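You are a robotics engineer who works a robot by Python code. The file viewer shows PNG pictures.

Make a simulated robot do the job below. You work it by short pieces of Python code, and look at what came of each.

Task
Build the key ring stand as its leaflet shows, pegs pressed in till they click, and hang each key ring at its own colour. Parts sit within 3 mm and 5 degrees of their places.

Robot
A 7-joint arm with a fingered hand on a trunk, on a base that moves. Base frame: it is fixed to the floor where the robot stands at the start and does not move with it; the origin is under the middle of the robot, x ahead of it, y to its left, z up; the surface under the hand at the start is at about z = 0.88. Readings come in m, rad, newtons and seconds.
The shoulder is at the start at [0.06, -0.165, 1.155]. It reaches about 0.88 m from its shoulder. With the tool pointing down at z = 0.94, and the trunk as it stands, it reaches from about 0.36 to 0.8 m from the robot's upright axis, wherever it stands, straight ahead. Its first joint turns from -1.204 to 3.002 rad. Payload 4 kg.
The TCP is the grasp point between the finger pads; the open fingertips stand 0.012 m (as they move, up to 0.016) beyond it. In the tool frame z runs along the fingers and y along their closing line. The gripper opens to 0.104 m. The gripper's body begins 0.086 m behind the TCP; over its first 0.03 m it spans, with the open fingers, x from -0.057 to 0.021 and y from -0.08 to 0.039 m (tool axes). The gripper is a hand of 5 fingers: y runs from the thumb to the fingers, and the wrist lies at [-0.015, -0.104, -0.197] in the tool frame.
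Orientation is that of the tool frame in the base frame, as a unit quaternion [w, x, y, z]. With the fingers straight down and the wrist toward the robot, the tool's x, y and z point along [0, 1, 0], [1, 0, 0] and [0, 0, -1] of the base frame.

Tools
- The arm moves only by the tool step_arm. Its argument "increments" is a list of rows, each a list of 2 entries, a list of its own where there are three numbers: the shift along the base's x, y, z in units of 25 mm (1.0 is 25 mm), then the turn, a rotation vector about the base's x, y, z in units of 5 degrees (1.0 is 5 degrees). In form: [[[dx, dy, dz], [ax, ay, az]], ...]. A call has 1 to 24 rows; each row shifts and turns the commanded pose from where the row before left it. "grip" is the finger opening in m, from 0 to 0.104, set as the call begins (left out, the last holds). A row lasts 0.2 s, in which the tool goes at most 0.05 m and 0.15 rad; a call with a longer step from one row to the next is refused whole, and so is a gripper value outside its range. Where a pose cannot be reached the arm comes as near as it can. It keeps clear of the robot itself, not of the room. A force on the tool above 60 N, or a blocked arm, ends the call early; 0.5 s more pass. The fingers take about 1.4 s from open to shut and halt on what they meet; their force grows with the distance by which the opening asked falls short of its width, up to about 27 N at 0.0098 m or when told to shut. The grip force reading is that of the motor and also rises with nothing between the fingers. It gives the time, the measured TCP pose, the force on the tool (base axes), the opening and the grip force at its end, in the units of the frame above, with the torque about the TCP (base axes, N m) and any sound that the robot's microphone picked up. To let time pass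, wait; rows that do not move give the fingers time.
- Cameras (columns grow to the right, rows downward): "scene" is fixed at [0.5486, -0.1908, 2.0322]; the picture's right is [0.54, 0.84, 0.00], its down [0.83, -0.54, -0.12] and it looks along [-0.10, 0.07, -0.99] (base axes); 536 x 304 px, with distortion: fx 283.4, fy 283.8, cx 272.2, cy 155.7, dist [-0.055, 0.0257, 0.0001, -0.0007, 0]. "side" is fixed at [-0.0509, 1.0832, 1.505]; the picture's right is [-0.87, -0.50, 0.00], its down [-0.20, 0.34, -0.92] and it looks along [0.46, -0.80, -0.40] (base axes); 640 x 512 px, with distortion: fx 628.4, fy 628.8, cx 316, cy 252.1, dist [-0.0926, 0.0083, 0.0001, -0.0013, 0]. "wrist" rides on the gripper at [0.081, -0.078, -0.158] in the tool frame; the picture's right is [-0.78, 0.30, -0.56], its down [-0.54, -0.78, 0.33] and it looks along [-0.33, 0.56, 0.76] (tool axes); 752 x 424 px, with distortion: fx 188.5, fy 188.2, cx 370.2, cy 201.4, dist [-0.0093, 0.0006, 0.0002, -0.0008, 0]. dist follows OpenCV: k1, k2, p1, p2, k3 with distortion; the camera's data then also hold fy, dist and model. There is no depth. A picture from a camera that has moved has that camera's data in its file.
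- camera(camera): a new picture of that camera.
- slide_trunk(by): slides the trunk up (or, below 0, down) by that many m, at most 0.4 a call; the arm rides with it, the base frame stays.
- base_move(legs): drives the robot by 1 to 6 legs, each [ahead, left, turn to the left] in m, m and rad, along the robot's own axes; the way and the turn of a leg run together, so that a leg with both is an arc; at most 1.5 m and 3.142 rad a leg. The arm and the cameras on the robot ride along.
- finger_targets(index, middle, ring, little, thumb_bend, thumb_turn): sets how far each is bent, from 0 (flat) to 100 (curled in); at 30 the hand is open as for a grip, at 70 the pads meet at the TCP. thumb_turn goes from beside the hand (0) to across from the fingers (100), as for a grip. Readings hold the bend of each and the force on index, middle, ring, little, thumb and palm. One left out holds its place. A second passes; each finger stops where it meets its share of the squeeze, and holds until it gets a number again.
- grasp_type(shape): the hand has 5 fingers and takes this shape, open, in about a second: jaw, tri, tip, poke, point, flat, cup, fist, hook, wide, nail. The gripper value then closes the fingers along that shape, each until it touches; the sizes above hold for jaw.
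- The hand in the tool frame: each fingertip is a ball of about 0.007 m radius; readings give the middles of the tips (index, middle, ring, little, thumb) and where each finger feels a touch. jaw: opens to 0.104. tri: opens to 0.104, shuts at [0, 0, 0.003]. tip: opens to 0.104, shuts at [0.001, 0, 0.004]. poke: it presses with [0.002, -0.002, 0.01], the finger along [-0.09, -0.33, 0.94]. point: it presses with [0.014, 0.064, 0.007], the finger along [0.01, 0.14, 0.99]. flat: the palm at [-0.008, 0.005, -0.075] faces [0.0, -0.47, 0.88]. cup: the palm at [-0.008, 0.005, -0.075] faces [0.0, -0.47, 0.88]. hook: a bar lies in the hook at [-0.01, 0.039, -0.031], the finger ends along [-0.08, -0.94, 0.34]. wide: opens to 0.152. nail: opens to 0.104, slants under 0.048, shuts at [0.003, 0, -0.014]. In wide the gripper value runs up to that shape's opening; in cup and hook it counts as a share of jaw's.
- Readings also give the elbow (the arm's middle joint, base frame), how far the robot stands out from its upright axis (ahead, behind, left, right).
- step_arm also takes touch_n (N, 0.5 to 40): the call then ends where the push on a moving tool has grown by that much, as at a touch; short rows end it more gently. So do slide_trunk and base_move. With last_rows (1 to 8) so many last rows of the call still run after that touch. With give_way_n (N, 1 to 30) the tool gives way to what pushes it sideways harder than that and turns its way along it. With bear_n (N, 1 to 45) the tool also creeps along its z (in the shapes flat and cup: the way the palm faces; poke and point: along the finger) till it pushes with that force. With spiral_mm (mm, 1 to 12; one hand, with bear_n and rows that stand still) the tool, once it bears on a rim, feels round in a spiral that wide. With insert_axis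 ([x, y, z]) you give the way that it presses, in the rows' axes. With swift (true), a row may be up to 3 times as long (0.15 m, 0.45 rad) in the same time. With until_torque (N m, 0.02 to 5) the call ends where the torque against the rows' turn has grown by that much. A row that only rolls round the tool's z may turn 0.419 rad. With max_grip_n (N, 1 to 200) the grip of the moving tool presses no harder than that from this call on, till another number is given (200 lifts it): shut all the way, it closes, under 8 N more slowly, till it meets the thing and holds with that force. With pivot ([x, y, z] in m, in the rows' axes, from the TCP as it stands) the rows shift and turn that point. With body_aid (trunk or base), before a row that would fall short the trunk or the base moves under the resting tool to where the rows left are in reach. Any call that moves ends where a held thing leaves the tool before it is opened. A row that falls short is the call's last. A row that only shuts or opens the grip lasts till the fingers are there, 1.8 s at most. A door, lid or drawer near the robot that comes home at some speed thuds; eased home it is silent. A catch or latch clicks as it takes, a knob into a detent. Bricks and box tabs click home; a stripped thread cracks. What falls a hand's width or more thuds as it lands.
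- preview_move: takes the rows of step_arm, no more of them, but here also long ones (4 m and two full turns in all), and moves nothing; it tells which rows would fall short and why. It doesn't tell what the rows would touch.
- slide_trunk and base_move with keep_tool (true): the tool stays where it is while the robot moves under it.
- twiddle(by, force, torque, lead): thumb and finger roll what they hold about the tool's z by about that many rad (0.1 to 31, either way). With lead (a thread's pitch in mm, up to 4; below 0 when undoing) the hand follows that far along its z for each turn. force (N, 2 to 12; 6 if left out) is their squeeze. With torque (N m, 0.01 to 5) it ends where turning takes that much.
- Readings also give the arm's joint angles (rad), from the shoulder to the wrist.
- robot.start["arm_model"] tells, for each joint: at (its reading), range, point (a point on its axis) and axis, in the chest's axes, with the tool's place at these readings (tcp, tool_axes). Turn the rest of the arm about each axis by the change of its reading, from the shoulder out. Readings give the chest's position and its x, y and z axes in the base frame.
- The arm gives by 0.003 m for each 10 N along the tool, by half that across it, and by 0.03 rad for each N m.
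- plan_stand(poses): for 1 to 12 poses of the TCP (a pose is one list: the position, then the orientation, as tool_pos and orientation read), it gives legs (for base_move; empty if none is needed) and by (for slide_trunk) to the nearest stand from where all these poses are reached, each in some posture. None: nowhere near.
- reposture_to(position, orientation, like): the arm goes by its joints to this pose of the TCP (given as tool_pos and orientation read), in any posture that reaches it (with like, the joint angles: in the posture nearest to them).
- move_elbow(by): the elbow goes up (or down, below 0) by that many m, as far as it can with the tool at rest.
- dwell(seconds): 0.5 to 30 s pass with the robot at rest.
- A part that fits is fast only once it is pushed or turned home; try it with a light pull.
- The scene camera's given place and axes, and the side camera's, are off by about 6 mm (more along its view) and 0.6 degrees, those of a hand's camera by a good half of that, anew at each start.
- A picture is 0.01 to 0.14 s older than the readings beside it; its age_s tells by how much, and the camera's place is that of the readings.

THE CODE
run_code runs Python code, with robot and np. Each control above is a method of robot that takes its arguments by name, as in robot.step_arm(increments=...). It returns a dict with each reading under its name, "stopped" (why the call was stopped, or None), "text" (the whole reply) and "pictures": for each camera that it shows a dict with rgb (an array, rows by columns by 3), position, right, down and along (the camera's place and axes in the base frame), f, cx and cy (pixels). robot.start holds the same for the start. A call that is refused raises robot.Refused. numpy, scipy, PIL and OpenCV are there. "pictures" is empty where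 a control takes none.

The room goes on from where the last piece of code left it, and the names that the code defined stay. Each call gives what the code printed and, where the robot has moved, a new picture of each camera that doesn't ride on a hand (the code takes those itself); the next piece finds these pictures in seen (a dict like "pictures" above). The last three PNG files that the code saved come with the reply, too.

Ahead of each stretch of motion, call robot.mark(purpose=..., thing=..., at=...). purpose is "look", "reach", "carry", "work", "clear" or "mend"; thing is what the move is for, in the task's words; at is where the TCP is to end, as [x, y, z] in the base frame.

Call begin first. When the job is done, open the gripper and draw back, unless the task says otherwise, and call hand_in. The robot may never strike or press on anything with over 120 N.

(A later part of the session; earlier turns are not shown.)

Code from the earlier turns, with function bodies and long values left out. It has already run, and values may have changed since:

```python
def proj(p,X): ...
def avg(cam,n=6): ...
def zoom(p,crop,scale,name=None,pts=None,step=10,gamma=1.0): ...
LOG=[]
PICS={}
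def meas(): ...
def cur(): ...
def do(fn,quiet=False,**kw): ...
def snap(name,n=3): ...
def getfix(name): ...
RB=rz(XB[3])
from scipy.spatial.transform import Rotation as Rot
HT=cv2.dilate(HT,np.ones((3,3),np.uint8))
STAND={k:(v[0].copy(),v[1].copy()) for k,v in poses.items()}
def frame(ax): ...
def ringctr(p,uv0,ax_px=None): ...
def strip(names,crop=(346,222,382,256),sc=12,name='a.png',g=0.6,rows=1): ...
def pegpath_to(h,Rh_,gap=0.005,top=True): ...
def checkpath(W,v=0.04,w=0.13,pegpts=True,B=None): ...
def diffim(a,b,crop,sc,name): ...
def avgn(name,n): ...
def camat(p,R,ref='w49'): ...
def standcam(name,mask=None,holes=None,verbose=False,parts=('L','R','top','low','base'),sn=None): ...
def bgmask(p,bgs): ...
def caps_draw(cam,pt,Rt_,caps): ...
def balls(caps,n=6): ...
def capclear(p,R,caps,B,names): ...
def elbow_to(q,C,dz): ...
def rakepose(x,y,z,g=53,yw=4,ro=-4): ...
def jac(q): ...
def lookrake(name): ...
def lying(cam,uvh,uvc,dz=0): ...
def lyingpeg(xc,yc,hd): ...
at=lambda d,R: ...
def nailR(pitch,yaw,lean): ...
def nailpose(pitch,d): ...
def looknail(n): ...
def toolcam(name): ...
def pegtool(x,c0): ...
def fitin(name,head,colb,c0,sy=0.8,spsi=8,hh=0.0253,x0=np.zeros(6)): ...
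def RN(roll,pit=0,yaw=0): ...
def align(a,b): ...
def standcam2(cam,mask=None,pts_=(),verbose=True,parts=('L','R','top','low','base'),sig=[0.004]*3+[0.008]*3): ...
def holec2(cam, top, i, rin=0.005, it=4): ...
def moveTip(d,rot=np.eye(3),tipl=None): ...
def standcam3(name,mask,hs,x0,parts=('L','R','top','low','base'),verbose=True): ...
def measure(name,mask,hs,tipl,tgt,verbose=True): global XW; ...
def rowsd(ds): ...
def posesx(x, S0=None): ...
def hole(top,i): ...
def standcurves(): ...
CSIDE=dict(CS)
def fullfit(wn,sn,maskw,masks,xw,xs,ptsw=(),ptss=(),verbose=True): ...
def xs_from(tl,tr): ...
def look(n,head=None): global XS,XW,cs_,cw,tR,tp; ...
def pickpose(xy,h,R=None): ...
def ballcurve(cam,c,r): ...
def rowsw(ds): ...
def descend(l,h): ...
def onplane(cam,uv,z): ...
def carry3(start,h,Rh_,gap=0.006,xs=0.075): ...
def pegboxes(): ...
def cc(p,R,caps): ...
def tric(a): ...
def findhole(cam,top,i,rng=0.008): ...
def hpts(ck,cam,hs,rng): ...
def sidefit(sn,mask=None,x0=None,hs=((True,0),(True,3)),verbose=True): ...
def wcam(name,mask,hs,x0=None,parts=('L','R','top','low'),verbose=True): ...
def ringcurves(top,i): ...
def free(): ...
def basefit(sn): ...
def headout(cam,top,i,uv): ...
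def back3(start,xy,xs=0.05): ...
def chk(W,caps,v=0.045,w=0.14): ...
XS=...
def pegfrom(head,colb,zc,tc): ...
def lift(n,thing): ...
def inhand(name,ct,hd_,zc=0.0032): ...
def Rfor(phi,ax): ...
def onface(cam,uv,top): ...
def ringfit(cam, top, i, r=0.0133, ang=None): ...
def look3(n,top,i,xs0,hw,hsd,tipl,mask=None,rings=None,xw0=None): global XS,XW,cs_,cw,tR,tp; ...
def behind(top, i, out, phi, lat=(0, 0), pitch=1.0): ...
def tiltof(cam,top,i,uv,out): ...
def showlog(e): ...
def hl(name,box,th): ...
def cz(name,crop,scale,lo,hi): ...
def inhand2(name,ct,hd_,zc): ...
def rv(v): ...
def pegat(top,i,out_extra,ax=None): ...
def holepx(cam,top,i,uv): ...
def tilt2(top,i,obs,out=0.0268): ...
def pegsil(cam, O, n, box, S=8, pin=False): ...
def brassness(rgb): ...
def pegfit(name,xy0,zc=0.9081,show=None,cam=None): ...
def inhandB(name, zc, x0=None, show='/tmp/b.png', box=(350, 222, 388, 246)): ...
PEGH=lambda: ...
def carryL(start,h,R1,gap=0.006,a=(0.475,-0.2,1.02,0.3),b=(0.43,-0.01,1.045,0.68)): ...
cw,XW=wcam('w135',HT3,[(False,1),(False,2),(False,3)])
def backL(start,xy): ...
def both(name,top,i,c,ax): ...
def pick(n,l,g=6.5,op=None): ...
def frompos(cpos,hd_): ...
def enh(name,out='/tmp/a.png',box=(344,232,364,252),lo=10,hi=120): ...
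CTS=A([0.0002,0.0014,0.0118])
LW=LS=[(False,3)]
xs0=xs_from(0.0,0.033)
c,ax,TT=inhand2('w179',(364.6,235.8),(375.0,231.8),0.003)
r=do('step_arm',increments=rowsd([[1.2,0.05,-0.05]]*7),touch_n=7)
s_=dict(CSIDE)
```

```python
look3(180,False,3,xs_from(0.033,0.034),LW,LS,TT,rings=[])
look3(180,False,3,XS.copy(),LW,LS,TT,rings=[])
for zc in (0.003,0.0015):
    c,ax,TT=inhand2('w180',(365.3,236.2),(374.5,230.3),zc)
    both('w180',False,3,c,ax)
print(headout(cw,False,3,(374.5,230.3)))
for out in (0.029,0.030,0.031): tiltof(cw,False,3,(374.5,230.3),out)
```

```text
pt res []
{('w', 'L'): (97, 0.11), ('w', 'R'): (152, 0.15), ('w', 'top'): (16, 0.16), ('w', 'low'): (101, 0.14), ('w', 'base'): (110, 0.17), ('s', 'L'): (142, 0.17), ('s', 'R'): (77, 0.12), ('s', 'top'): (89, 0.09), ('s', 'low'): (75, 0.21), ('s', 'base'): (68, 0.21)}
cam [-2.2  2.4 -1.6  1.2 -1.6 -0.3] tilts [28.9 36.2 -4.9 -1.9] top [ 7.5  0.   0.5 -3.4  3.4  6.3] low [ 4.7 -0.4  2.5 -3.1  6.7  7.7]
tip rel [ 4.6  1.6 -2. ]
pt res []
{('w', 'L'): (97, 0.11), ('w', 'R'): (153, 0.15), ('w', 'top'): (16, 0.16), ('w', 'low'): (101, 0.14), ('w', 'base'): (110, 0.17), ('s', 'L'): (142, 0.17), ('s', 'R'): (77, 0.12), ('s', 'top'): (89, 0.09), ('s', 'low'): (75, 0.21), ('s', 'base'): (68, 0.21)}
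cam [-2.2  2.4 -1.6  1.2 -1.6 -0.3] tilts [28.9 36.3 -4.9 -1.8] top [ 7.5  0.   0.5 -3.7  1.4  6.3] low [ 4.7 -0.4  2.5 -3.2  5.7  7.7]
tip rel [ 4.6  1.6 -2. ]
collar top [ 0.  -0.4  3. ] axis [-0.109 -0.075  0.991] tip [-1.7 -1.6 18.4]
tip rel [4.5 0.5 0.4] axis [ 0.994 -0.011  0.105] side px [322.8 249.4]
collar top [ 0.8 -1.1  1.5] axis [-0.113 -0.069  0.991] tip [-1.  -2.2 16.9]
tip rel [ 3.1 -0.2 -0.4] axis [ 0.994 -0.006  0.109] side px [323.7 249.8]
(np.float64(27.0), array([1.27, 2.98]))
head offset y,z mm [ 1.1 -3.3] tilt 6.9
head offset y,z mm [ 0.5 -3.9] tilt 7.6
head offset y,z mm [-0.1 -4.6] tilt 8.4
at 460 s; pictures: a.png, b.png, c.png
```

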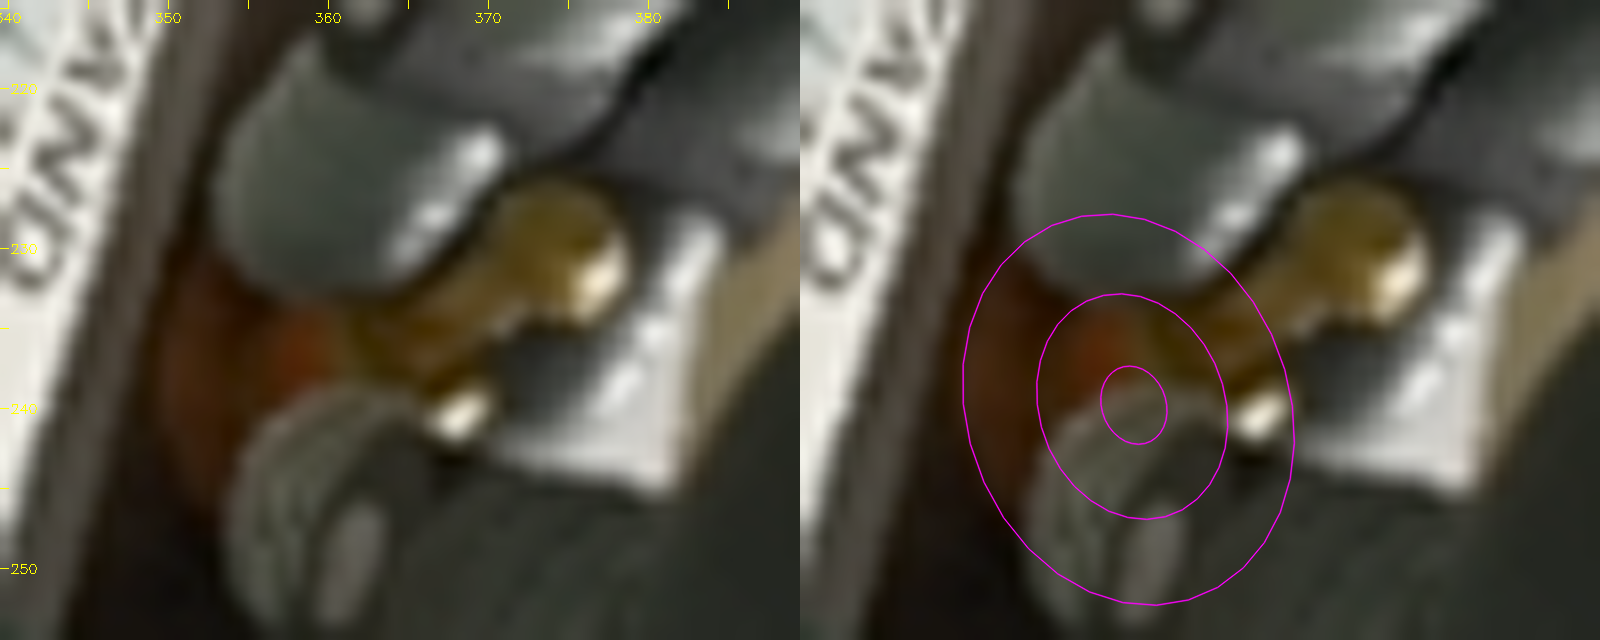

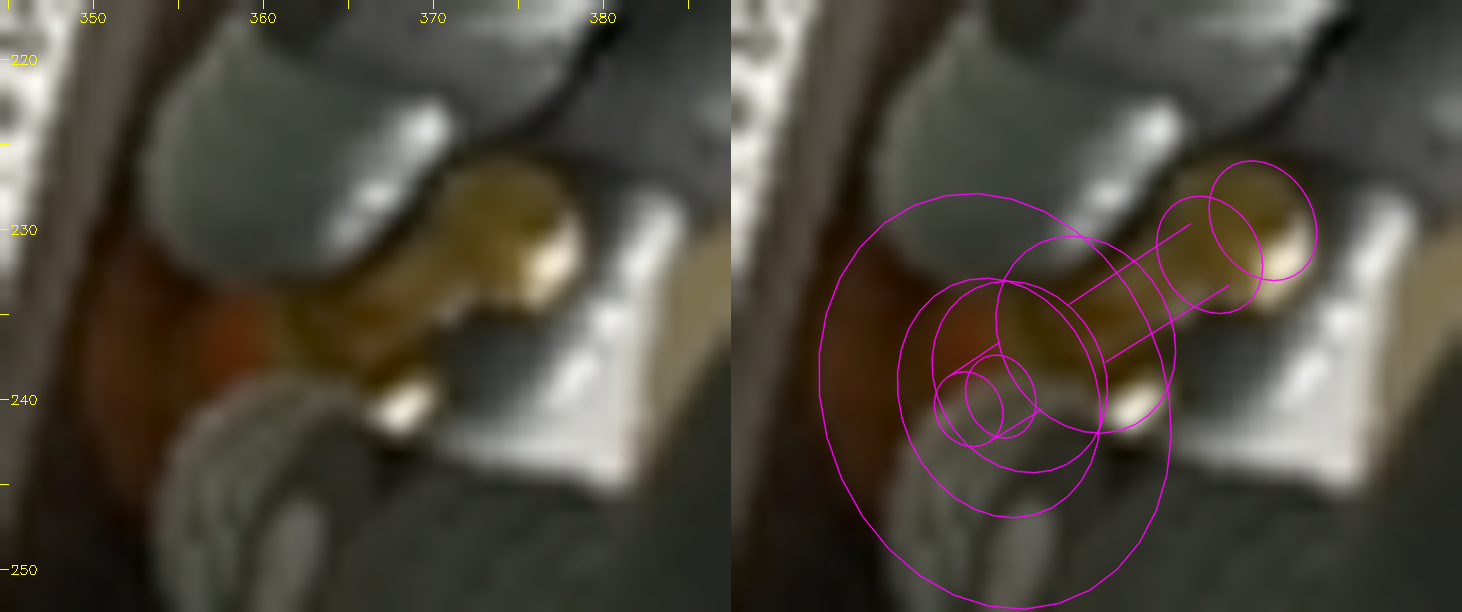

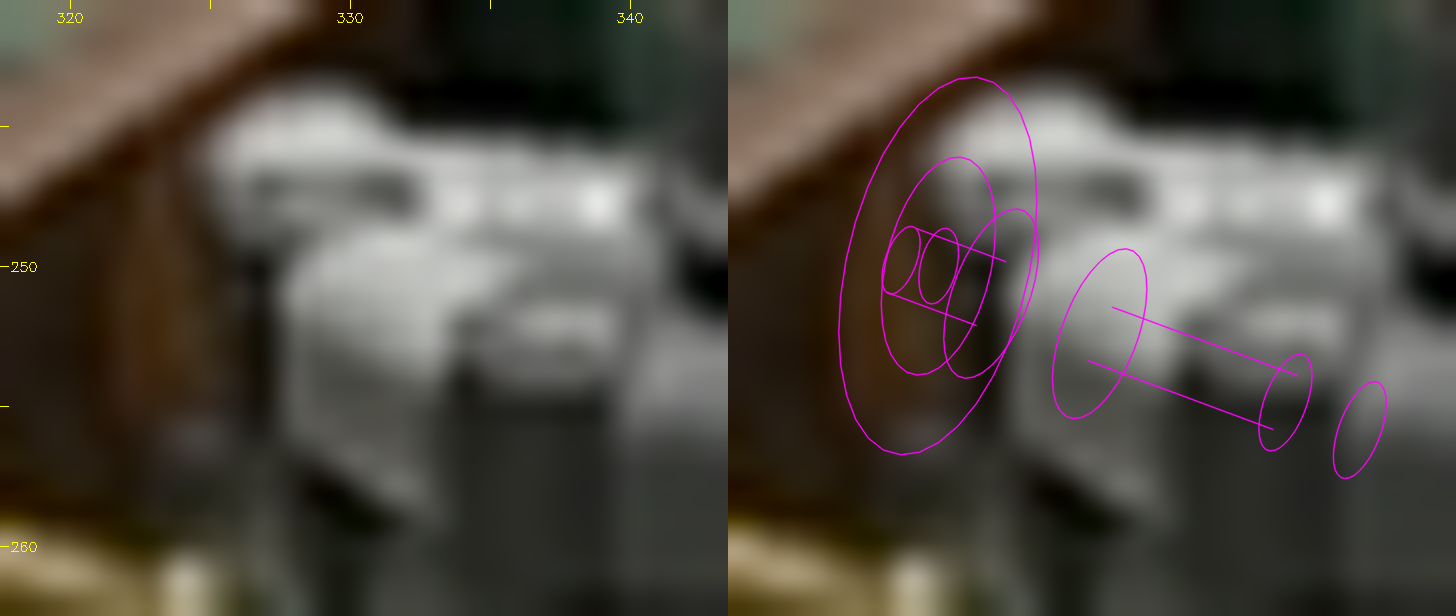

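```python
r=do('step_arm',increments=rowsd([[0.2,0,0.8],[0.2,0,0.7],[0,0,0]]))
snap('w181',8); PICS['s181']=getfix('s'); s_=dict(CSIDE); s_['rgb']=avg('side',12)['rgb']
look3(181,False,3,XS.copy(),LW,LS,TT,rings=[])
zoom(PICS['w181'],(340,215,388,255),18,'/tmp/b.png',gamma=0.7,step=5)
print(proj(cw,hole(False,3)),[np.round(proj(cw,hole(False,3)+STAND['low'][1][:,2]*o),1) for o in (0.0268,0.029,0.031)])
```

```text
t 461.0 | stopped None | tool_pos [0.4607, 0.1326, 1.0363] | ft_force [-9.2, -0.3, 0.3] | moment [0.02, 0.02, -0.02] | width 0.005 | grip_force 6.6 | finger forces [6.6, 5.0, 0.0, 0.1, 9.6, 0.0] | joint angles [1.038, 0.553, -1.41, 2.152, -0.403, -0.852, -0.056] | elbow [0.2371, -0.2958, 1.01]
    touch : [[0.0052, 0.0053, 0.0038], [-0.0048, 0.0052, 0.004], None, None, [0.0011, -0.0076, 0.0053]]
pt res []
{('w', 'L'): (100, 0.14), ('w', 'R'): (153, 0.11), ('w', 'top'): (18, 0.26), ('w', 'low'): (93, 0.15), ('w', 'base'): (96, 0.26), ('s', 'L'): (147, 0.19), ('s', 'R'): (81, 0.11), ('s', 'top'): (89, 0.13), ('s', 'low'): (73, 0.27), ('s', 'base'): (68, 0.21)}
cam [-2.4  2.8 -1.   2.7 -6.9  1.8] tilts [31.2 39.  -4.7 -1.5] top [ 8.1  0.   0.6 -5.4 -9.6  6.6] low [  5.4   0.    2.7  -2.7 -10.8  12.5]
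tip rel [ 2.6 -1.1 -0.2]
[360.1611 239.092 ] [array([375. , 232.5]), array([376.4, 231.9]), array([377.6, 231.4])]
at 461 s; pictures: scene, side, a.png, c.png, b.png
```

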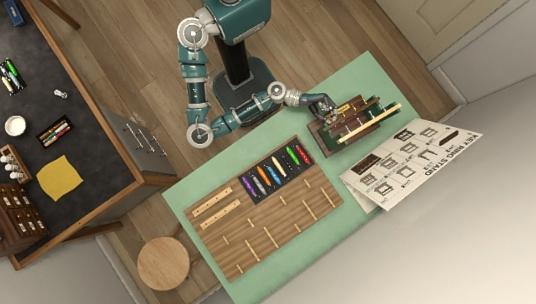

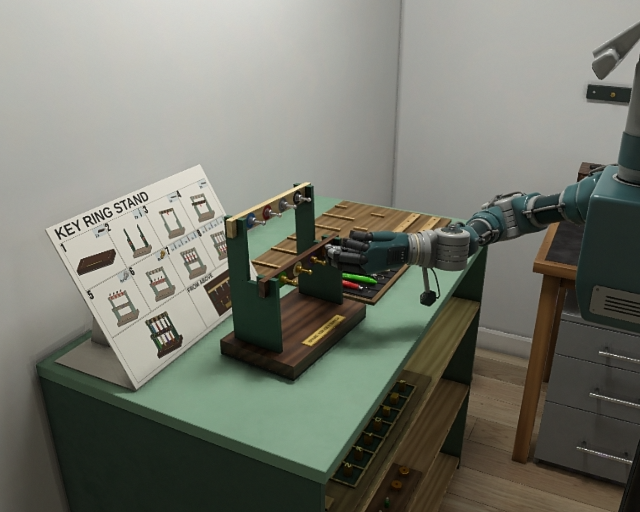

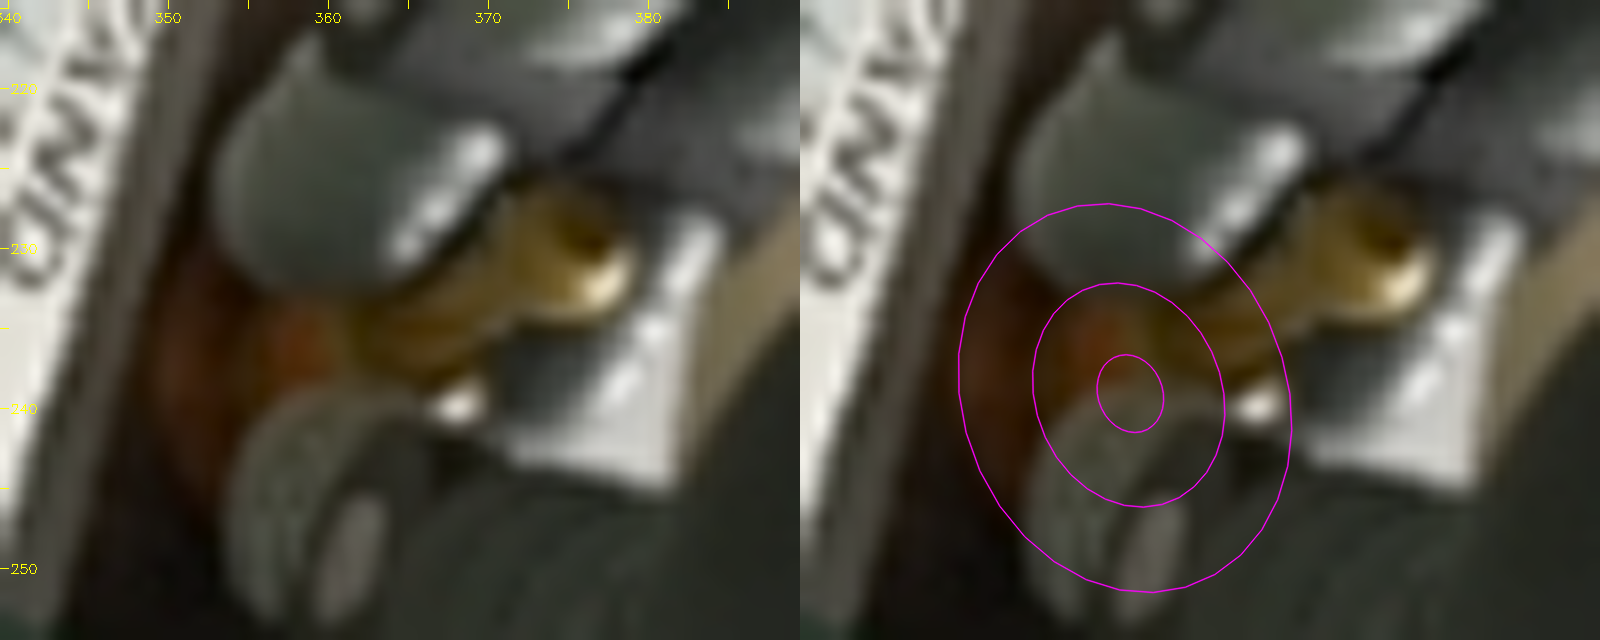

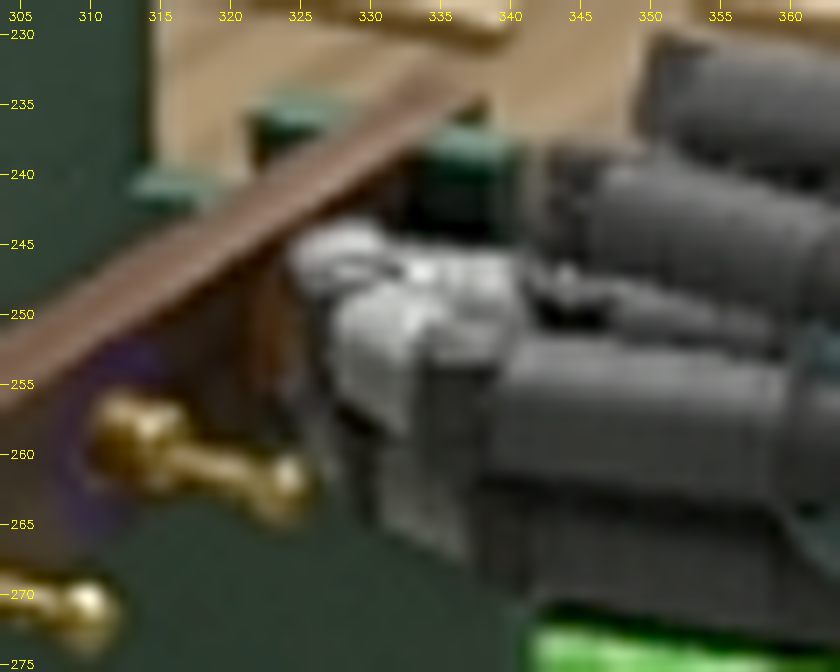

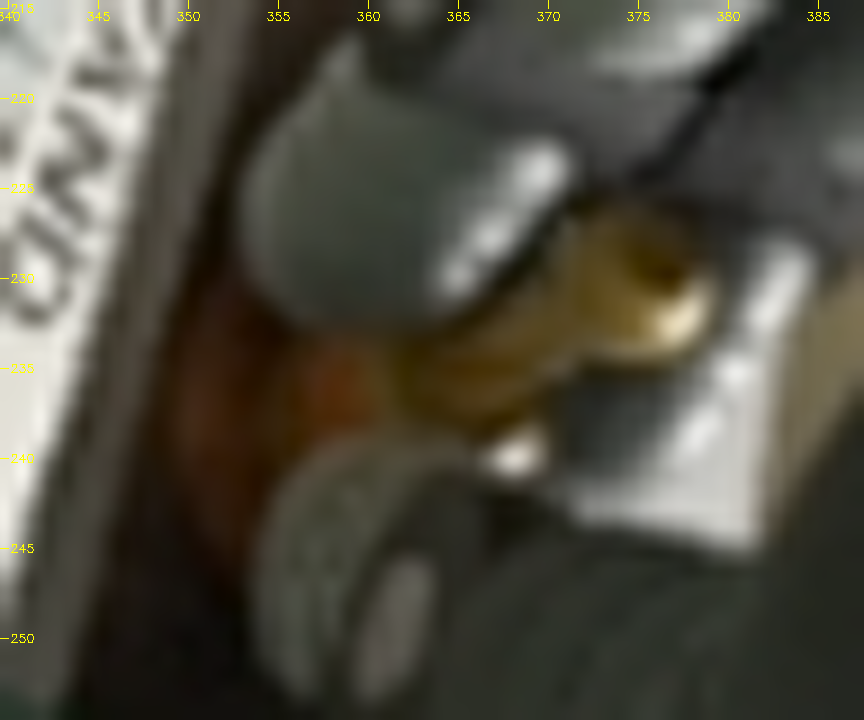

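```python
for fn,kw,r_ in LOG:
    if 345<r_.get('t',0)<366 or 393<r_.get('t',0)<405: print(r_['t'],{k:(v if k!='increments' else (len(v),np.round(np.sum([x[0] for x in v],0)*25,1).tolist(),np.round(np.sum([x[1] for x in v],0)*5,1).tolist())) for k,v in kw.items()},r_['tool_pos'],r_['ft_force'],r_['width'],r_['finger forces'])
print(cur()[0])
```

```text
347.1 {'increments': (12, [16.7, 293.0, -9.2], [-28.0, -18.4, 27.3])} [0.4499, 0.2775, 1.0334] [0.5, -0.3, -0.6] 0.004 [4.0, 4.2, 0.1, 0.1, 5.5, 0.1]
350.3 {'increments': (15, [18.1, -0.9, 3.0], [0, 0, 0]), 'touch_n': 5.0} [0.4599, 0.278, 1.0358] [-3.1, 0.0, 0.0] 0.0042 [4.4, 4.5, 0.0, 0.1, 6.3, 0.0]
351.6 {'increments': (5, [0.7, -1.8, 0.0], [0, 0, 0]), 'touch_n': 4.0} [0.459, 0.2773, 1.0361] [-4.0, 0.3, 0.7] 0.0042 [4.4, 4.8, 0.1, 0.0, 6.2, 0.0]
352.7 {'increments': (5, [0.1, -2.2, -0.2], [0, 0, 0]), 'touch_n': 4.0} [0.4611, 0.276, 1.0361] [-3.8, 1.7, 1.3] 0.0042 [4.5, 4.9, 0.0, 0.0, 5.8, 0.1]
355.2 {'increments': (10, [8.0, 0.6, 0.3], [0, 0, 0]), 'touch_n': 4.5} [0.4642, 0.275, 1.0361] [-1.5, 1.1, 0.9] 0.0046 [6.2, 6.6, 0.0, 0.1, 6.4, 0.0]
356.1 {'increments': (4, [-5.6, 0.4, -2.6], [0, 0, 0])} [0.461, 0.2763, 1.0331] [-0.9, 0.6, 0.2] 0.0046 [5.8, 6.5, 0.0, 0.0, 6.4, 0.0]
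357.3 {'increments': (1, [0, 0, 0], [0, 0, 0]), 'grip': 0.016} [0.4612, 0.2762, 1.0331] [0.3, -0.1, 0.7] 0.0146 [0.2, 0.4, 0.0, 0.1, 0.1, 0.1]
358.6 {'increments': (4, [-12.2, -2.0, -0.4], [0, 0, 0])} [0.4485, 0.2727, 1.0338] [0.3, 0.2, 0.6] 0.0159 [0.1, 0.0, 0.0, 0.0, 0.0, 0.1]
360.2 {'increments': (3, [0, 0, 0], [0, 0, 0]), 'grip': 0.0, 'max_grip_n': 3} [0.4487, 0.2727, 1.0337] [1.0, -1.1, 0.4] 0.0 [0.0, 0.4, 0.0, 0.1, 0.0, 0.0]
363.6 {'increments': (14, [16.5, -1.6, 3.4], [0, 0, 0]), 'touch_n': 9.0} [0.4608, 0.2726, 1.0366] [-7.3, 0.1, 0.5] 0.0 [5.7, 3.1, 0.1, 0.0, 0.0, 0.0]
364.5 {'increments': (3, [0.1, 3.2, -0.7], [0, 0, 0])} [0.4641, 0.2749, 1.0365] [-5.4, -1.0, 0.4] 0.0 [5.8, 2.9, 0.0, 0.0, 0.1, 0.0]
365.4 {'increments': (3, [0.5, 2.4, -1.4], [0, 0, 0])} [0.4623, 0.2773, 1.0365] [-5.6, -2.1, 2.9] 0.0 [1.1, 5.4, 0.0, 0.1, 4.8, 0.0]
393.5 {'increments': (8, [5.4, -2.8, 0.0], [0, 0, 0]), 'touch_n': 4.5} [0.4595, 0.2253, 1.0347] [-2.8, 0.4, 0.3] 0.0 [6.2, 4.9, 0.0, 0.1, 6.8, 0.0]
394.9 {'increments': (4, [-5.2, 0.9, -2.7], [0, 0, 0]), 'max_grip_n': 4} [0.4575, 0.2257, 1.0337] [-1.8, 0.0, 0.4] 0.0 [4.8, 4.6, 0.0, 0.0, 3.5, 0.1]
396.4 {'increments': (1, [0, 0, 0], [0, 0, 0]), 'grip': 0.021} [0.4572, 0.2257, 1.0342] [-1.7, 0.2, -0.1] 0.02 [0.0, 0.1, 0.0, 0.1, 1.5, 0.1]
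398.0 {'increments': (5, [-10.3, 0.5, -1.2], [0.9, 9.3, -5.7])} [0.4476, 0.228, 1.0326] [0.3, 0.2, 1.4] 0.0209 [0.1, 0.0, 0.0, 0.0, 0.0, 0.0]
399.2 {'increments': (4, [-2.2, 0.1, 0.0], [0, 0, 0]), 'grip': 0.0, 'max_grip_n': 3} [0.4451, 0.2264, 1.0327] [0.0, 0.5, 0.4] 0.0 [0.1, 0.7, 0.0, 0.0, 0.1, 0.0]
402.0 {'increments': (11, [13.0, -0.8, 3.0], [0, 0, 0]), 'touch_n': 4.5} [0.4531, 0.2242, 1.0372] [-0.7, 0.4, 0.2] 0.0 [0.0, 1.2, 0.0, 0.0, 0.0, 0.1]
404.6 {'increments': (11, [10.2, 1.1, -1.6], [0, 0, 0]), 'touch_n': 9.0} [0.4598, 0.2286, 1.0357] [-8.2, -0.4, 1.9] 0.0 [0.2, 5.3, 0.0, 0.0, 3.6, 0.1]
[0.4635 0.1316 1.038 ]
at 461 s; pictures: none, as the robot has not moved
```

```python
r=do('step_arm',increments=rowsd([[-2.7,0,0],[-1.8,0,-0.7],[-1.8,0,-0.7],[-1.5,0,-0.6]]))
r=do('step_arm',increments=rowsd([[0,0,0]]),grip=0.016)
snap('w182',8); PICS['s182']=getfix('s'); s_=dict(CSIDE); s_['rgb']=avg('side',12)['rgb']
look3(182,False,3,xs_from(0,0),LW,LS,CTS,rings=[],mask=HT)
zoom(PICS['w182'],(340,215,388,255),18,'/tmp/b.png',gamma=0.7,step=5)
print(proj(cw,hole(False,3)),[np.round(proj(cw,hole(False,3)+STAND['low'][1][:,2]*o),1) for o in (0.0268,0.029,0.031)])
```

```text
t 462.3 | stopped None | tool_pos [0.4569, 0.1321, 1.035] | ft_force [-0.9, -1.0, -0.5] | moment [0.0, -0.02, 0.01] | width 0.0047 | grip_force 7.2 | finger forces [6.5, 4.2, 0.1, 0.0, 6.1, 0.1] | joint angles [1.031, 0.55, -1.412, 2.169, -0.41, -0.873, -0.066] | elbow [0.2364, -0.2956, 1.0046]
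    touch : [[0.0059, 0.0055, 0.003], [-0.0047, 0.0049, 0.0051], None, None, [-0.0006, -0.0038, 0.003]]
t 463.6 | stopped None | tool_pos [0.4566, 0.1319, 1.035] | ft_force [-2.1, 1.3, 0.4] | moment [0.01, 0.0, -0.03] | width 0.0172 | grip_force 0.1 | finger forces [0.0, 0.1, 0.0, 0.0, 1.2, 0.1] | joint angles [1.03, 0.552, -1.412, 2.169, -0.412, -0.873, -0.065] | elbow [0.2364, -0.2956, 1.0046]
    mean force : [-0.59, 0.02, -0.25]
    touch : [None, None, None, None, [0.001, -0.0236, 0.004]]
no hole w False 3 -0.02
pt res []
{('w', 'L'): (83, 0.11), ('w', 'R'): (177, 0.14), ('w', 'top'): (21, 0.35), ('w', 'low'): (106, 0.16), ('w', 'base'): (108, 0.21), ('s', 'L'): (139, 0.17), ('s', 'R'): (75, 0.4), ('s', 'top'): (92, 0.15), ('s', 'low'): (72, 0.2), ('s', 'base'): (68, 0.2)}
cam [-2.7  2.9 -0.  -2.6 -0.7 -1.6] tilts [-2.   5.1 10.5 13.8] top [  1.   -2.9   0.3  -6.  -30.5  12.2] low [  0.7  -2.5   0.5  -5.7 -43.2   9.3]
tip rel [-1.9  4.9  0.6]
[358.7085 240.6173] [array([372.7, 233.8]), array([374. , 233.1]), array([375.2, 232.5])]
at 464 s; pictures: scene, side, a.png, c.png, b.png
```

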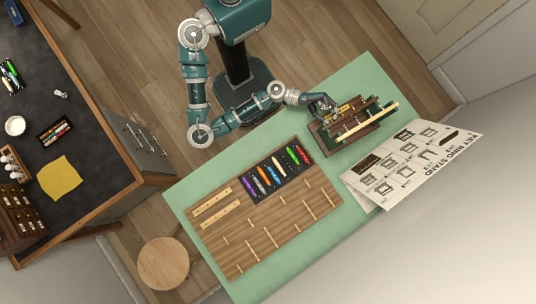

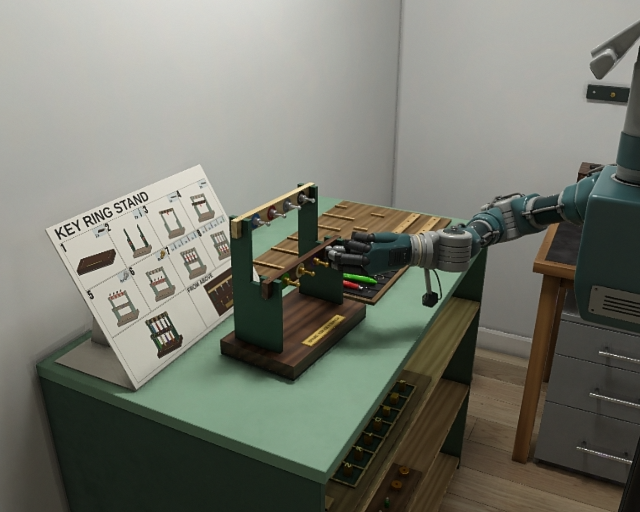

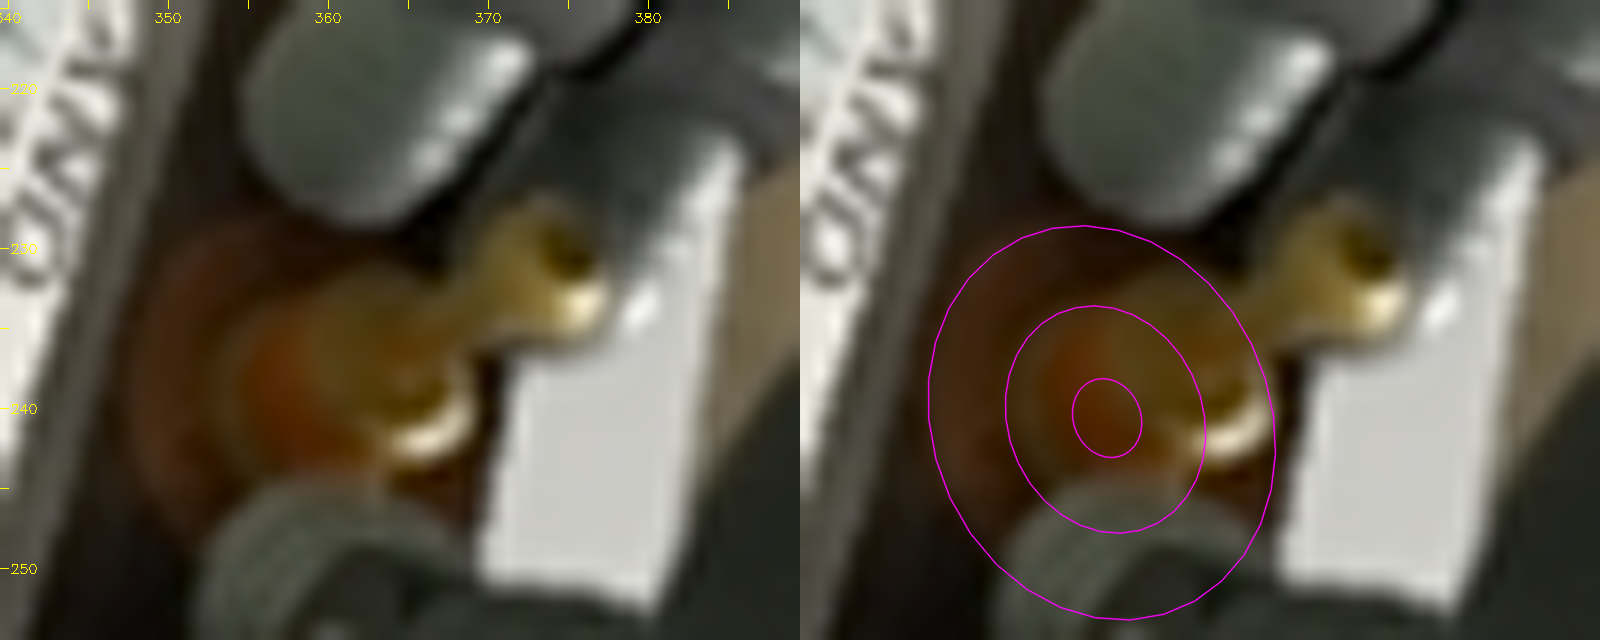

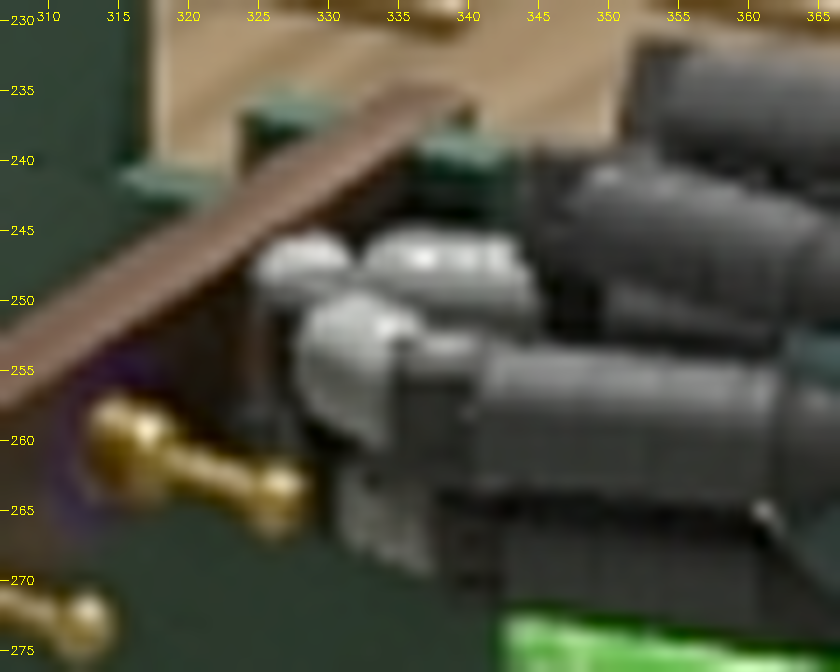

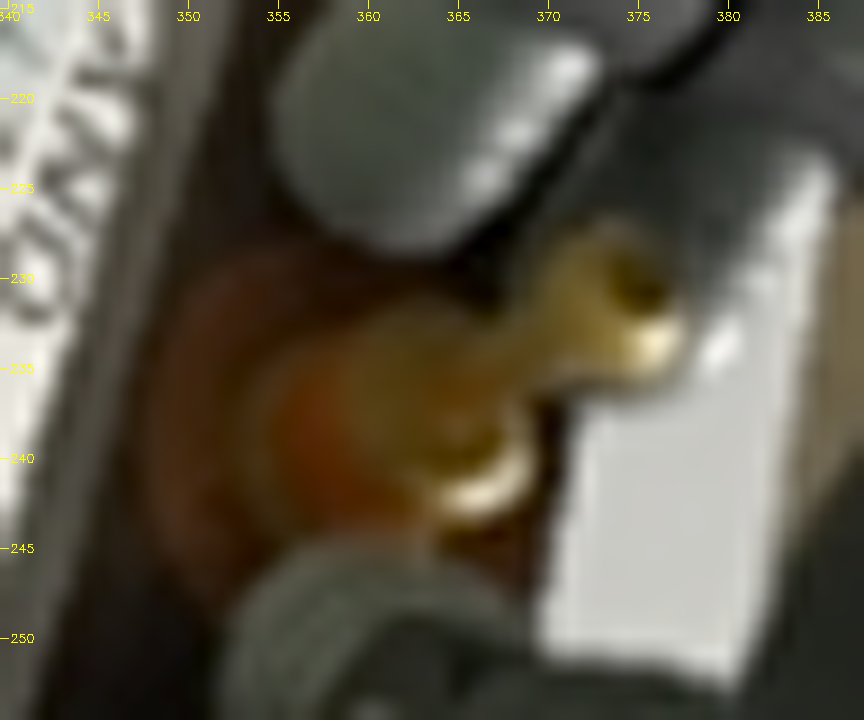

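```python
xs1=xs_from(0,0); xs1[11]=-0.0012; xs1[5]=-0.001; STAND.update(posesx(xs1))
pb,Rb=behind(False,3,0.0148,-85,lat=(-0.0012,-0.0008),pitch=1.5)
p0,R0=cur(); print(np.round(RB.T@(pb-p0)*1000,1),np.degrees(Rot.from_matrix(Rb@R0.T).as_rotvec()))
```

```text
[-14.4  -2.8  -2.1] [-0.0575  1.214  -0.7453]
at 464 s; pictures: none, as the robot has not moved
```

```python
d=RB.T@(pb-p0)*1000; w=Rot.from_matrix(Rb@R0.T).as_rotvec()
rows=rowsd([[-2.5,0,0],[-4.5,0,-0.7],[-4.5,-0.4,-0.7],[d[0]+11.5,-1.2,d[2]+1.4]])
for rw in rows: rw[1]=[float(x) for x in np.degrees(w)/5/4]
r=do('step_arm',increments=rows)
r=do('step_arm',increments=rowsd([[0,d[1]+1.6,0],[0,0,0],[0,0,0]]),grip=0.0,max_grip_n=3)
snap('w183',8); PICS['s183']=getfix('s'); s_=dict(CSIDE); s_['rgb']=avg('side',12)['rgb']
look3(183,False,3,xs1,[],[],CTS,rings=[])
zoom(PICS['w183'],(340,215,388,255),18,'/tmp/b.png',gamma=0.7,step=5)
print(proj(cw,hole(False,3)),[np.round(proj(cw,hole(False,3)+STAND['low'][1][:,2]*o),1) for o in (0.0268,0.029,0.031)])
```

```text
t 465.2 | stopped None | tool_pos [0.4432, 0.131, 1.0316] | ft_force [0.0, -0.1, -0.7] | moment [0.0, 0.0, -0.02] | width 0.0171 | grip_force 0.2 | finger forces [0.0, 0.1, 0.1, 0.0, 0.0, 0.0] | joint angles [1.021, 0.546, -1.421, 2.213, -0.394, -0.935, -0.091] | elbow [0.236, -0.2924, 1.0019]
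t 466.3 | stopped None | tool_pos [0.4441, 0.1303, 1.0309] | ft_force [-0.5, 0.1, 0.0] | moment [0.02, -0.02, -0.01] | width 0.0 | grip_force 2.9 | finger forces [0.5, 0.7, 0.0, 0.0, 0.8, 0.1] | joint angles [1.019, 0.55, -1.419, 2.213, -0.396, -0.932, -0.089] | elbow [0.2338, -0.2958, 1.001]
    mean force : [-0.18, 0.37, 0.09]
    touch : [[0.0037, 0.0034, -0.0027], [-0.0022, 0.0024, 0.0037], None, None, [0.0004, -0.001, 0.003]]
pt res []
{('w', 'L'): (93, 0.1), ('w', 'R'): (168, 0.12), ('w', 'top'): (20, 0.44), ('w', 'low'): (103, 0.14), ('w', 'base'): (104, 0.12), ('s', 'L'): (143, 0.17), ('s', 'R'): (82, 0.25), ('s', 'top'): (84, 0.15), ('s', 'low'): (81, 0.23), ('s', 'base'): (67, 0.19)}
cam [-1.7  2.6 -0.1 -0.9 -1.   0.4] tilts [-1.6 -0.8  5.4  8. ] top [  1.1  -1.6  -0.7  -9.  -25.8  -7.8] low [  0.1  -1.5  -0.1  -0.1 -13.3   5.4]
tip rel [-14.1   1.3  -2.1]
[355.8682 241.0545] [array([368.9, 235. ]), array([370.1, 234.4]), array([371.2, 233.9])]
at 467 s; pictures: scene, side, a.png, c.png, b.png
```

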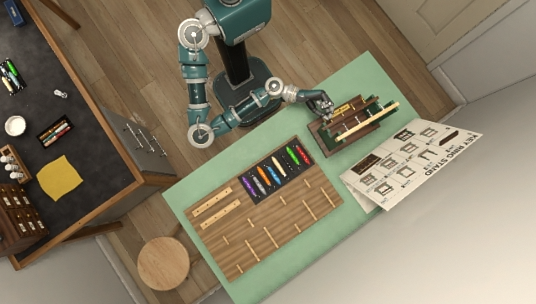

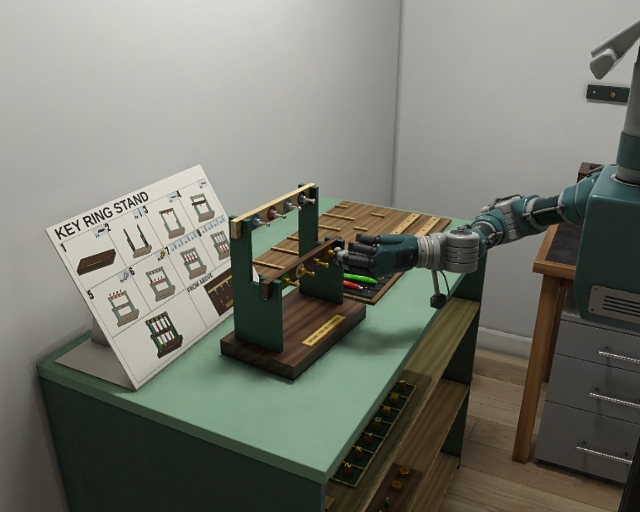

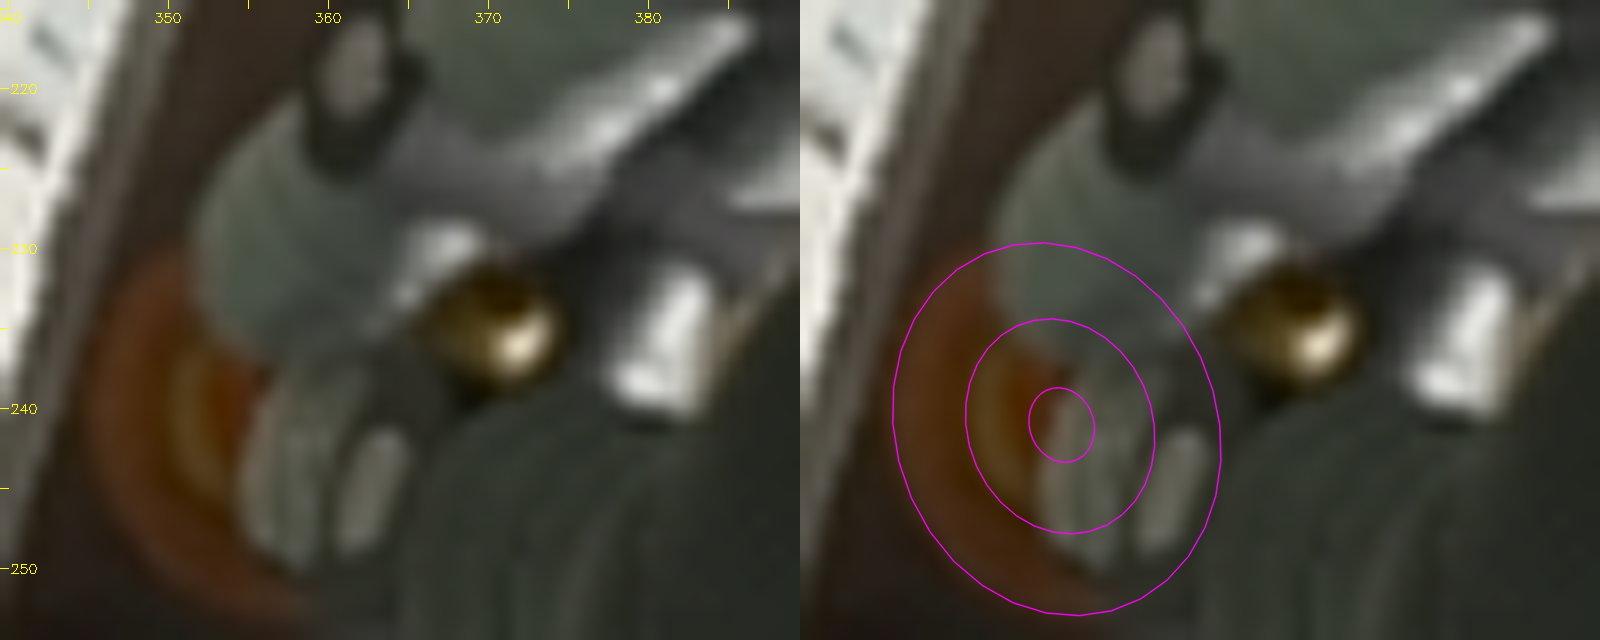

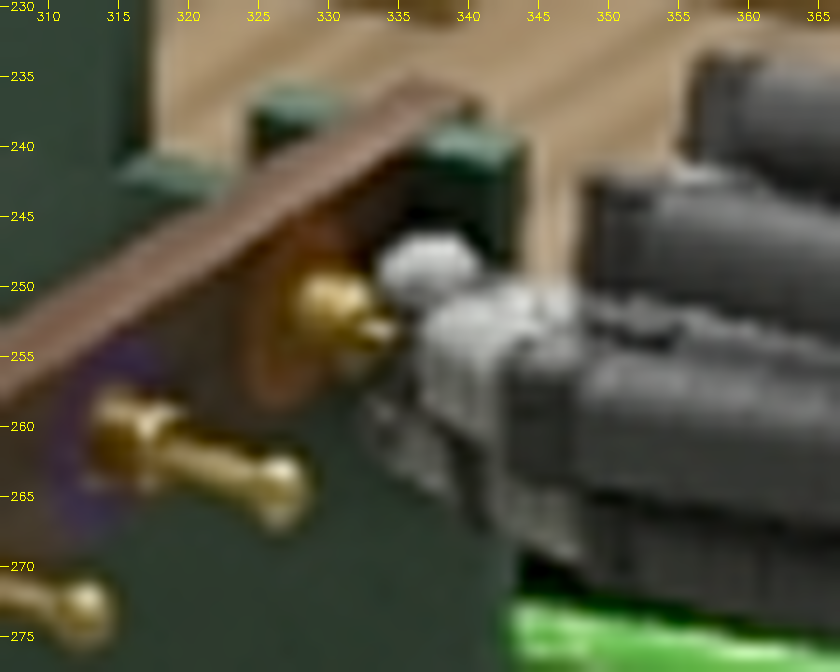

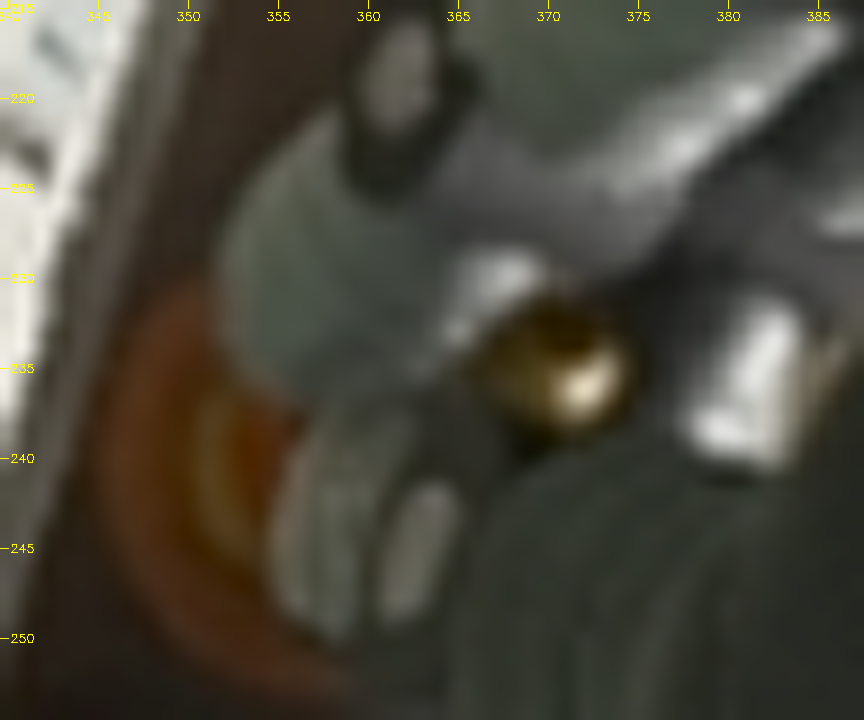

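```python
r=do('step_arm',increments=rowsd([[1.4,-0.1,0.1]]*3+[[1.15,0,0.68]]*4+[[1.2,0,0]]*6),touch_n=9)
print(r['text'])
snap('w184',8); PICS['s184']=getfix('s'); s_=dict(CSIDE); s_['rgb']=avg('side',12)['rgb']
xs0=xs_from(0.031,0.036)
look3(184,False,3,xs0,[],[],CTS,rings=[])
zoom(PICS['w184'],(340,215,388,255),18,'/tmp/b.png',gamma=0.7,step=5)
print(proj(cw,hole(False,3)),[np.round(proj(cw,hole(False,3)+STAND['low'][1][:,2]*o),1) for o in (0.0268,0.029,0.031)])
```

```text
t 469.6 | stopped None | tool_pos [0.4542, 0.1309, 1.0357] | ft_force [-8.6, -1.0, 1.5] | moment [0.01, -0.03, -0.01] | width 0.0 | grip_force 2.6 | finger forces [0.5, 7.4, 0.0, 0.0, 0.0, 0.0] | joint angles [1.035, 0.55, -1.407, 2.178, -0.374, -0.894, -0.084] | elbow [0.2417, -0.295, 1.007]
    touch : [[0.0028, 0.0038, -0.0114], [-0.0033, -0.0016, 0.0064], None, None, None]
t: 469.6
tool_pos: [0.4542, 0.1309, 1.0357]
orientation: [0.7, 0.023, 0.712, 0.038]
ft_force: [-8.6, -1.0, 1.5]
moment: [0.01, -0.03, -0.01]
width: 0.0
grip_force: 2.6
shape: tri
bend: [70.0, 72.0, 99.0, 99.0, 70.0, 100.0]
finger forces: [0.5, 7.4, 0.0, 0.0, 0.0, 0.0]
fingertips: [[0.0087, 0.0014, 0.0041], [-0.0095, -0.0015, 0.0025], [-0.025, -0.006, -0.061], [-0.0366, -0.0068, -0.0659], [0.0, -0.0058, 0.0035]]
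touch: [[0.0028, 0.0038, -0.0114], [-0.0033, -0.0016, 0.0064], -, -, -]
joint angles: [1.035, 0.55, -1.407, 2.178, -0.374, -0.894, -0.084]
elbow: [0.2417, -0.295, 1.007]
joints allow a turn about the tool's z of: [2.269, -3.142]
trunk travel left (down, up): [-0.652, 0.258]
robot x, y, heading: [-0.0838, 0.0286, -0.002]
stands out: [0.552, 0.24, 0.24, 0.394]
chest position: [-0.081, 0.0284, 1.1574]
chest axes: [[1.0, 0.0001, -0.0004], [-0.0001, 1.0, 0.0018], [0.0004, -0.0018, 1.0]]
pt res []
{('w', 'L'): (99, 0.12), ('w', 'R'): (159, 0.15), ('w', 'top'): (17, 0.39), ('w', 'low'): (106, 0.17), ('w', 'base'): (110, 0.2), ('s', 'L'): (146, 0.18), ('s', 'R'): (80, 0.16), ('s', 'top'): (88, 0.13), ('s', 'low'): (80, 0.23), ('s', 'base'): (68, 0.21)}
cam [-1.6  2.3 -0.7  0.  -2.7  2.7] tilts [ 30.7  35.6 -16.7 -13.6] top [ 7.9  3.4  0.7 -3.9 -9.6  4.9] low [ 4.9  1.3  2.6 -2.3  7.4  5.3]
tip rel [-7.4 -0.9 -0.4]
[358.1391 237.3009] [array([372.3, 230.8]), array([373.6, 230.2]), array([374.8, 229.7])]
at 470 s; pictures: scene, side, a.png, c.png, b.png
```

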